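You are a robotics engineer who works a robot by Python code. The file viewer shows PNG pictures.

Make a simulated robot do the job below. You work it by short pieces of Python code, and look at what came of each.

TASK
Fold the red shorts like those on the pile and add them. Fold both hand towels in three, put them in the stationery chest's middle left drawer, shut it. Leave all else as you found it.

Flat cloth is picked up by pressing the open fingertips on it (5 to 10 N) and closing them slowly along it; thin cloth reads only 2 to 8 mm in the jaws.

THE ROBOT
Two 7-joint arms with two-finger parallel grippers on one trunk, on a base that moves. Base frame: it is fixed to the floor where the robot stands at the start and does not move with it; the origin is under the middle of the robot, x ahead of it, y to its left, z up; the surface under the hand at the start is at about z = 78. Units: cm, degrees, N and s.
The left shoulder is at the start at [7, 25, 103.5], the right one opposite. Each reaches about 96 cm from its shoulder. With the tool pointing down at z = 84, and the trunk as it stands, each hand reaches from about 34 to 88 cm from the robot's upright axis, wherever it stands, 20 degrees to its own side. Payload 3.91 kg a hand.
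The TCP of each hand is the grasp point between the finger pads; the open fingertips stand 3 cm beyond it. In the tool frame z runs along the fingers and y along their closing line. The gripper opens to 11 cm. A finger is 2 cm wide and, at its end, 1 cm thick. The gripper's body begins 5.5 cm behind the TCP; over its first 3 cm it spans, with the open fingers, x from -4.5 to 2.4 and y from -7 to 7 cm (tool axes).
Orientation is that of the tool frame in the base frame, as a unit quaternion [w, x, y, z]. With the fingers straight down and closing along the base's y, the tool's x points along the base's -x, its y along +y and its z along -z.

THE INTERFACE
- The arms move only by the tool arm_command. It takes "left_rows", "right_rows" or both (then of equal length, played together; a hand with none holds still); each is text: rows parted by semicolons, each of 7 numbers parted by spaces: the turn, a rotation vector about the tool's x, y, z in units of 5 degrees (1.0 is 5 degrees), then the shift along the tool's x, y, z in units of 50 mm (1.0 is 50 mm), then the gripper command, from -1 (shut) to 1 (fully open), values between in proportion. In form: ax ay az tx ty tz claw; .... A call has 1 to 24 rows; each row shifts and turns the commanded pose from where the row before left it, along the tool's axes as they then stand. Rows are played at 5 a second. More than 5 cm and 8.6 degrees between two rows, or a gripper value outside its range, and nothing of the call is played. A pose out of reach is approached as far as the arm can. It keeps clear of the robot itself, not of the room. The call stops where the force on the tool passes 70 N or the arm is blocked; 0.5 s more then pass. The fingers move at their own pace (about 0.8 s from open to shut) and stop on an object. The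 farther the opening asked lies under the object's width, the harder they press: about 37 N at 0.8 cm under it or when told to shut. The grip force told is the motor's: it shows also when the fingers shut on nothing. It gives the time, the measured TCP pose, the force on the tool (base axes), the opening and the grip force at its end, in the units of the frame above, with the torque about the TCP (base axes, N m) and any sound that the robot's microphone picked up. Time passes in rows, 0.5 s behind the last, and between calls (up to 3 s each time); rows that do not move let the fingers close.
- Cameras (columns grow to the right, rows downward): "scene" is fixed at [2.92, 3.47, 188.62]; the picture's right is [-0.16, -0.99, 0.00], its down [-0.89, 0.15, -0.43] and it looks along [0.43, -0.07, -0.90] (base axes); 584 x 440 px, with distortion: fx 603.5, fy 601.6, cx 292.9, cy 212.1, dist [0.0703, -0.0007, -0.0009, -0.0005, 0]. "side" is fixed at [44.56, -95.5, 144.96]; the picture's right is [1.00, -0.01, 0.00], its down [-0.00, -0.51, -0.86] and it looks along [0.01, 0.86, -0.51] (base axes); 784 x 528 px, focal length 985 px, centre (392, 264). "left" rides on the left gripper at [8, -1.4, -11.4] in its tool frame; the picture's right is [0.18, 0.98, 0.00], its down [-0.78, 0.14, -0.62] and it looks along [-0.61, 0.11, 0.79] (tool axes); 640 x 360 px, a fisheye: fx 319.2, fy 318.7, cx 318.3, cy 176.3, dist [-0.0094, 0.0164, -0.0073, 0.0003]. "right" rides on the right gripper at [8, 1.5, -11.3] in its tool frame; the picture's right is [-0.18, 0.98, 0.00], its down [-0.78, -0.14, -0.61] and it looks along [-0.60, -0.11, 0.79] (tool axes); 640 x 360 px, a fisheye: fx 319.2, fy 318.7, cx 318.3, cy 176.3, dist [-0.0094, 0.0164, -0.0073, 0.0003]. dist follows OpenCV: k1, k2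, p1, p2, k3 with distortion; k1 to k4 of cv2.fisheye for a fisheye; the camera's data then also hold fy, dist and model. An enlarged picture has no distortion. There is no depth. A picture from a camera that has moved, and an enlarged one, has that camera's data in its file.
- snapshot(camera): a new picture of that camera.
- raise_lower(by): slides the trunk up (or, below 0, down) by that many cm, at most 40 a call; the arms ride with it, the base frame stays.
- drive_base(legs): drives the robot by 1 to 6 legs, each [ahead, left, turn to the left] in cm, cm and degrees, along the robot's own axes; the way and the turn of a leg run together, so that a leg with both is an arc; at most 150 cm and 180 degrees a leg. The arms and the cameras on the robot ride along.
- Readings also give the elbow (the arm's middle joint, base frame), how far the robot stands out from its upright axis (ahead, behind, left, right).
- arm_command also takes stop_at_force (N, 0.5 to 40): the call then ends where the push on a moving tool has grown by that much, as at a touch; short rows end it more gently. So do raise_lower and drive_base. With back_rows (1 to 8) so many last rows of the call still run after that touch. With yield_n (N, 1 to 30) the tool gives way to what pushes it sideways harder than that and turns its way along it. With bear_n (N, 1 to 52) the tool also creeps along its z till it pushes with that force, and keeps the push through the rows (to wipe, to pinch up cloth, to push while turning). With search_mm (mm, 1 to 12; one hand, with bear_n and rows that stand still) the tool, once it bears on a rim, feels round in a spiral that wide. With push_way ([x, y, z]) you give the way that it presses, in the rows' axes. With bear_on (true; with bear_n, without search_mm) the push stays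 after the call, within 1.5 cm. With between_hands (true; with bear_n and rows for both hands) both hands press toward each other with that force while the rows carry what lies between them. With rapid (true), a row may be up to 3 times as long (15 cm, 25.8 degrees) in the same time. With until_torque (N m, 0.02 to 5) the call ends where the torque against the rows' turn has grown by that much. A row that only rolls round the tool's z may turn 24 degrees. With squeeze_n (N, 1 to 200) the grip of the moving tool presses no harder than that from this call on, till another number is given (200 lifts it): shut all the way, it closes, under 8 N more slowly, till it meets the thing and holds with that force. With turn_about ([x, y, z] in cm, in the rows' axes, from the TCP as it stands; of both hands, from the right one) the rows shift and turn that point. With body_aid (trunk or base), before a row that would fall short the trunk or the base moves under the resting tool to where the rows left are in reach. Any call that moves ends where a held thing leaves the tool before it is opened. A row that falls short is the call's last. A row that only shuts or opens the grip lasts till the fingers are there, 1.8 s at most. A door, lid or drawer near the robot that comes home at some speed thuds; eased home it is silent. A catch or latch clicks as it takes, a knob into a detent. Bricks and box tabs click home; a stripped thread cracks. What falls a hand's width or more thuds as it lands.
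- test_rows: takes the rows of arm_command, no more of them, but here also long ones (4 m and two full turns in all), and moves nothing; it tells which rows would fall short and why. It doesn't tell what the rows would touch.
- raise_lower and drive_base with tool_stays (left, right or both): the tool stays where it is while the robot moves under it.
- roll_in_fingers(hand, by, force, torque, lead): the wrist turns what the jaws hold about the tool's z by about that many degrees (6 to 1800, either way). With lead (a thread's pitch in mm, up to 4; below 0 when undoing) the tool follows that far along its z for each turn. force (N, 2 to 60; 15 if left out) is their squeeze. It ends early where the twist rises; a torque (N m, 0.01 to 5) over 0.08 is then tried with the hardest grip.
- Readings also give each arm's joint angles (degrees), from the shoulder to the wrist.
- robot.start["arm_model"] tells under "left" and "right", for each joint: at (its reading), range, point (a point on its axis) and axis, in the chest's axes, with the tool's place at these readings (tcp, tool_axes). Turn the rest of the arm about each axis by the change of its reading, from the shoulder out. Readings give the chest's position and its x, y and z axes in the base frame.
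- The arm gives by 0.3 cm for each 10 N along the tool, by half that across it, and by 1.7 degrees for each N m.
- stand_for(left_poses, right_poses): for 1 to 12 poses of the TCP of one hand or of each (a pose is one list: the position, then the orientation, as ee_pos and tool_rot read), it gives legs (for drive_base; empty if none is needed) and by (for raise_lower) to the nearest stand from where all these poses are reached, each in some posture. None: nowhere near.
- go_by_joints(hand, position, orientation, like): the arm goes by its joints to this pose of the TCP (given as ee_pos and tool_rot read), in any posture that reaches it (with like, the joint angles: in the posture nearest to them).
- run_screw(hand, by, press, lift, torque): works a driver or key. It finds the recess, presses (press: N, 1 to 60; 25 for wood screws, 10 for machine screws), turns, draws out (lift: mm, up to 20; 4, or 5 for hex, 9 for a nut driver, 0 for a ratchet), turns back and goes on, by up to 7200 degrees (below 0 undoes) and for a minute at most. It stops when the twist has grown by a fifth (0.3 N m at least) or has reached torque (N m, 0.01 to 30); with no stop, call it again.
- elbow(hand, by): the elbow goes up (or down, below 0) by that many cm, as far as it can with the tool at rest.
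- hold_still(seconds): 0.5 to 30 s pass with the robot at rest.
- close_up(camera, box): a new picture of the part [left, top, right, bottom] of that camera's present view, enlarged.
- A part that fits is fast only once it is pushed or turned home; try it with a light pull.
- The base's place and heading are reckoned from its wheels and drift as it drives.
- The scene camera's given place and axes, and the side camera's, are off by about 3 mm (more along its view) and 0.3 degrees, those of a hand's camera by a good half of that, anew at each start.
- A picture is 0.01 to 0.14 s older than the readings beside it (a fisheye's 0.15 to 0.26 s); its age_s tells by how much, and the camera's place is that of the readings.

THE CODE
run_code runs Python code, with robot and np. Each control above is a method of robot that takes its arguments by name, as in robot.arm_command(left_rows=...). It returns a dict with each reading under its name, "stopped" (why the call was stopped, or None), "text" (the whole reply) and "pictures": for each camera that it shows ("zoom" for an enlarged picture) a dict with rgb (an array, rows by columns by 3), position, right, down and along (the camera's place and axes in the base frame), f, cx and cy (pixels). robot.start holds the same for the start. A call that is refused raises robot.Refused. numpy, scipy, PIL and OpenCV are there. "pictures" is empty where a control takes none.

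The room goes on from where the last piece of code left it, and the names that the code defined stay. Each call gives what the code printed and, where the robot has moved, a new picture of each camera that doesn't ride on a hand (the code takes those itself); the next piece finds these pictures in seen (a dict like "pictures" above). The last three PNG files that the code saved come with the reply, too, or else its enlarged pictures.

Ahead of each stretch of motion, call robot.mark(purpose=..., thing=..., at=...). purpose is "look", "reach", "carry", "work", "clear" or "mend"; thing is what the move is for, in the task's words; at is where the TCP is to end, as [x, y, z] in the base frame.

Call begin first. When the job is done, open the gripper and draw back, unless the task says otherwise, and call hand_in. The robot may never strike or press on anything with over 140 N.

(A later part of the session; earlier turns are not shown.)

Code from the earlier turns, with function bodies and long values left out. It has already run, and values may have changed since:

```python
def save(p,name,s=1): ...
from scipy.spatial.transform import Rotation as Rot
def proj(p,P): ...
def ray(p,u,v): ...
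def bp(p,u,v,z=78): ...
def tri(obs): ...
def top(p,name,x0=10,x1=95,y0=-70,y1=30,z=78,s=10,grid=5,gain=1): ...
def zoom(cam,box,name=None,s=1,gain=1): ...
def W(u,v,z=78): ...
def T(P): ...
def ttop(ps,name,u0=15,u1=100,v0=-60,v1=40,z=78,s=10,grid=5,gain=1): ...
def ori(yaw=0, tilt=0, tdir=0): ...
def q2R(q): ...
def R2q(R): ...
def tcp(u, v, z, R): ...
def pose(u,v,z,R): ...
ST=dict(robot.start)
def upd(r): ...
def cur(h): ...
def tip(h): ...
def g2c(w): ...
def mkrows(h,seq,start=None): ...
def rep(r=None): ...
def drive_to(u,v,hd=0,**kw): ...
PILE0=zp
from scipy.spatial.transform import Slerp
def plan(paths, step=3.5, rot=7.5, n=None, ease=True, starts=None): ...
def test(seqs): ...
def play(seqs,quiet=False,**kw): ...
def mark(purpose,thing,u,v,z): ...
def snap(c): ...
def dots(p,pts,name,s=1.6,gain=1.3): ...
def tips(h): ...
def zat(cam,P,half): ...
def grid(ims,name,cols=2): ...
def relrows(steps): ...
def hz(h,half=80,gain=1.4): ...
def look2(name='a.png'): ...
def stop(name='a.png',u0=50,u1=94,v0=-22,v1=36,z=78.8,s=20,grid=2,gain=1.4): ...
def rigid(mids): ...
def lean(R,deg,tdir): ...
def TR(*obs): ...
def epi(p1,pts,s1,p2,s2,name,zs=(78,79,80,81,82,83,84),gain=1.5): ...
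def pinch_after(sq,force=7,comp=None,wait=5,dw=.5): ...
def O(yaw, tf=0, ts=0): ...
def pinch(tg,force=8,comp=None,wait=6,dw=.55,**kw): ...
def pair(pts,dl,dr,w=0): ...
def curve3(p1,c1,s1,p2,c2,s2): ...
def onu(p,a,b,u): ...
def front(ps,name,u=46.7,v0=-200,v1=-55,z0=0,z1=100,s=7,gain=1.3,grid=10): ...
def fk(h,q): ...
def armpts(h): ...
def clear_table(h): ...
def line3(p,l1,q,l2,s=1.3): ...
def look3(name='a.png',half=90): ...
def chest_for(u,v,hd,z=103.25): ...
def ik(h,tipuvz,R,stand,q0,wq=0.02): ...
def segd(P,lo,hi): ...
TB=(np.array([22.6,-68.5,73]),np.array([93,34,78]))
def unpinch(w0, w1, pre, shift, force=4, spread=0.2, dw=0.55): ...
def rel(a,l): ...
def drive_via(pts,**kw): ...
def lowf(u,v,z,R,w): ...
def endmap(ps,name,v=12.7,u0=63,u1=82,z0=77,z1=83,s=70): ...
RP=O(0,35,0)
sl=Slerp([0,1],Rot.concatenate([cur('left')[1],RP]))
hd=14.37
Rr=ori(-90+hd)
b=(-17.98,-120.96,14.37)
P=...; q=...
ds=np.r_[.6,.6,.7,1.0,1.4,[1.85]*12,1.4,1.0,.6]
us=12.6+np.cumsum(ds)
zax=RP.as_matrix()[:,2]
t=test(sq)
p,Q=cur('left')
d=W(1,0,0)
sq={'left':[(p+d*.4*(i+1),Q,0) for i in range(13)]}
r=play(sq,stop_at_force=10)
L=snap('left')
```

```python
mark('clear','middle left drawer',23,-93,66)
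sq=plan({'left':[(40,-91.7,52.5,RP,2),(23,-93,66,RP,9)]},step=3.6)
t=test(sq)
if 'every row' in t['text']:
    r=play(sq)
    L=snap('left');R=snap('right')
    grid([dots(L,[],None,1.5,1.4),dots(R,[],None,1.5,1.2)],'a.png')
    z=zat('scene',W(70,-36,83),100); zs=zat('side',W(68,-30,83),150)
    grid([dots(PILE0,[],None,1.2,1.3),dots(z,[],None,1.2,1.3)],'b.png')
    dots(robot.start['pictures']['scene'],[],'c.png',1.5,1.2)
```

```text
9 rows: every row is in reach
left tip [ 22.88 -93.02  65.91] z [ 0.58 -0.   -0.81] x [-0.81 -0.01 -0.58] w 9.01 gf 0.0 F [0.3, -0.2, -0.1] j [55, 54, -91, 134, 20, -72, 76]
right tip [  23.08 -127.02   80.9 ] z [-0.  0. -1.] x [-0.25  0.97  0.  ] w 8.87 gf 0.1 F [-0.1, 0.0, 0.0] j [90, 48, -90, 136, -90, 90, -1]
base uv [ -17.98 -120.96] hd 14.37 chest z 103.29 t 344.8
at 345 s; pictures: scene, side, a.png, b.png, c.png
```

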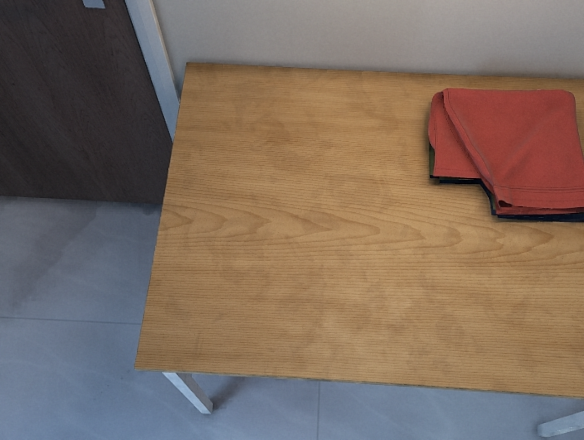

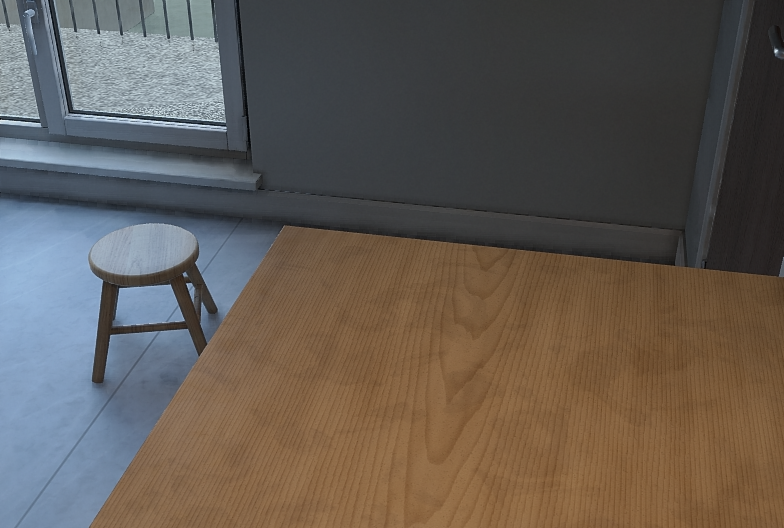

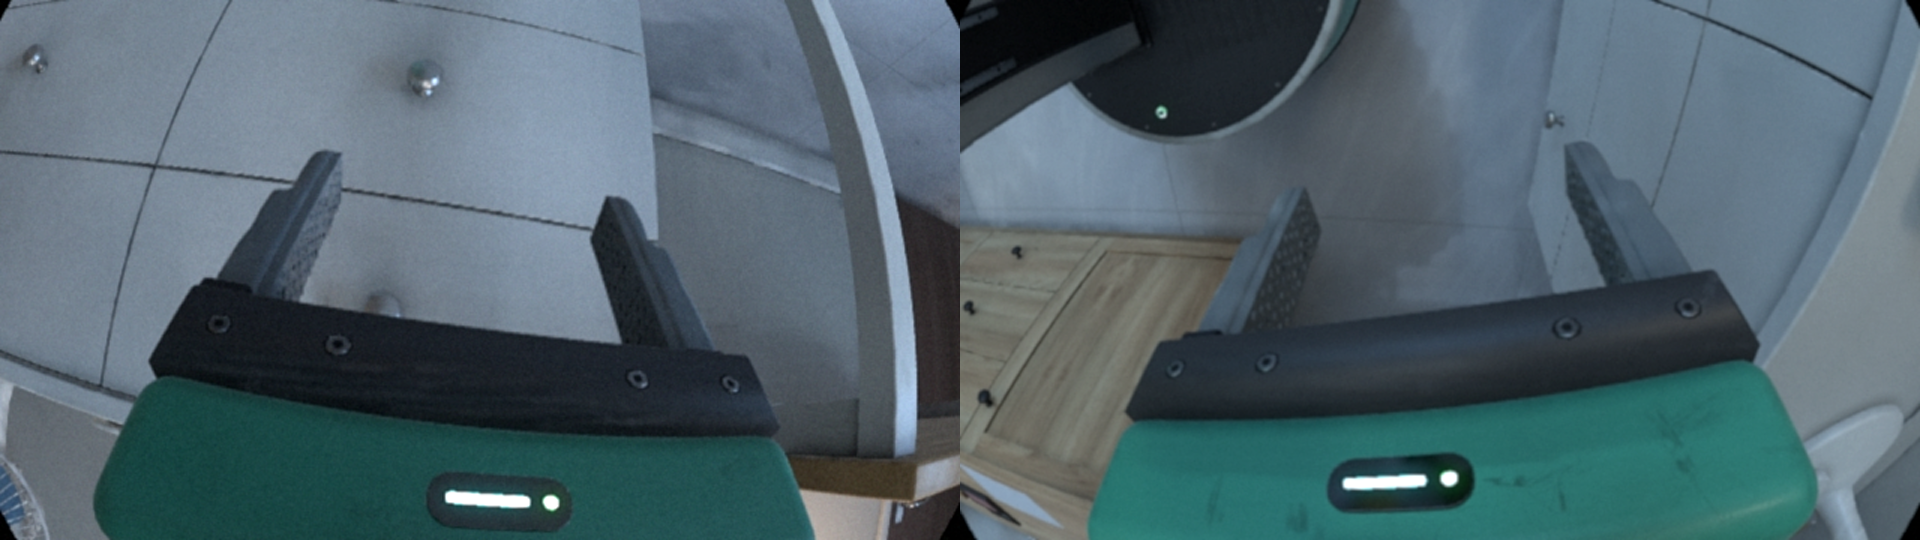

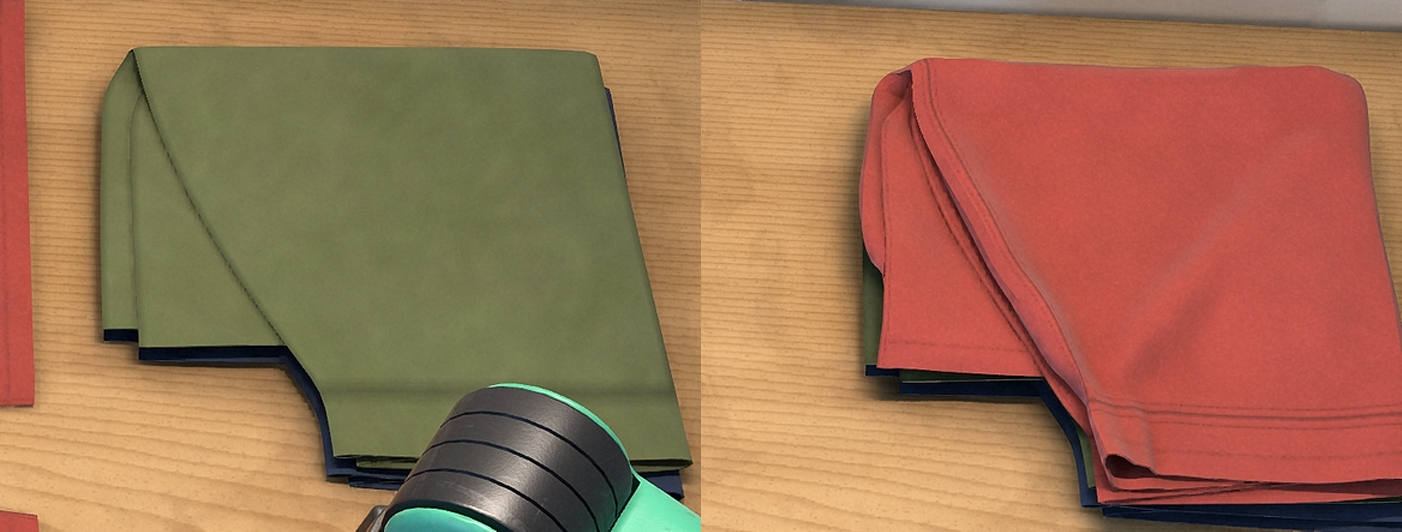

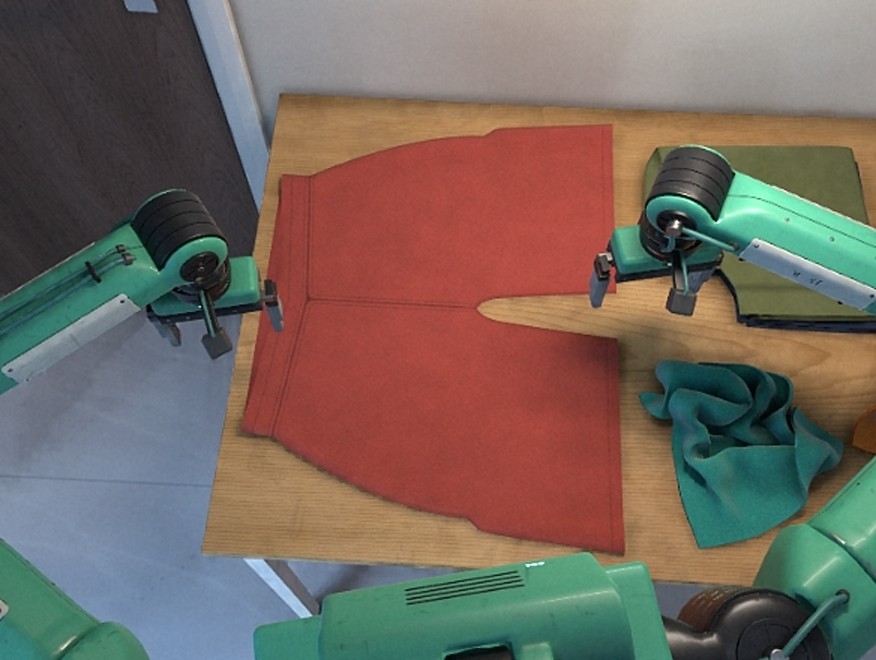

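Request:
hand_in()

```text
Handed in.
```

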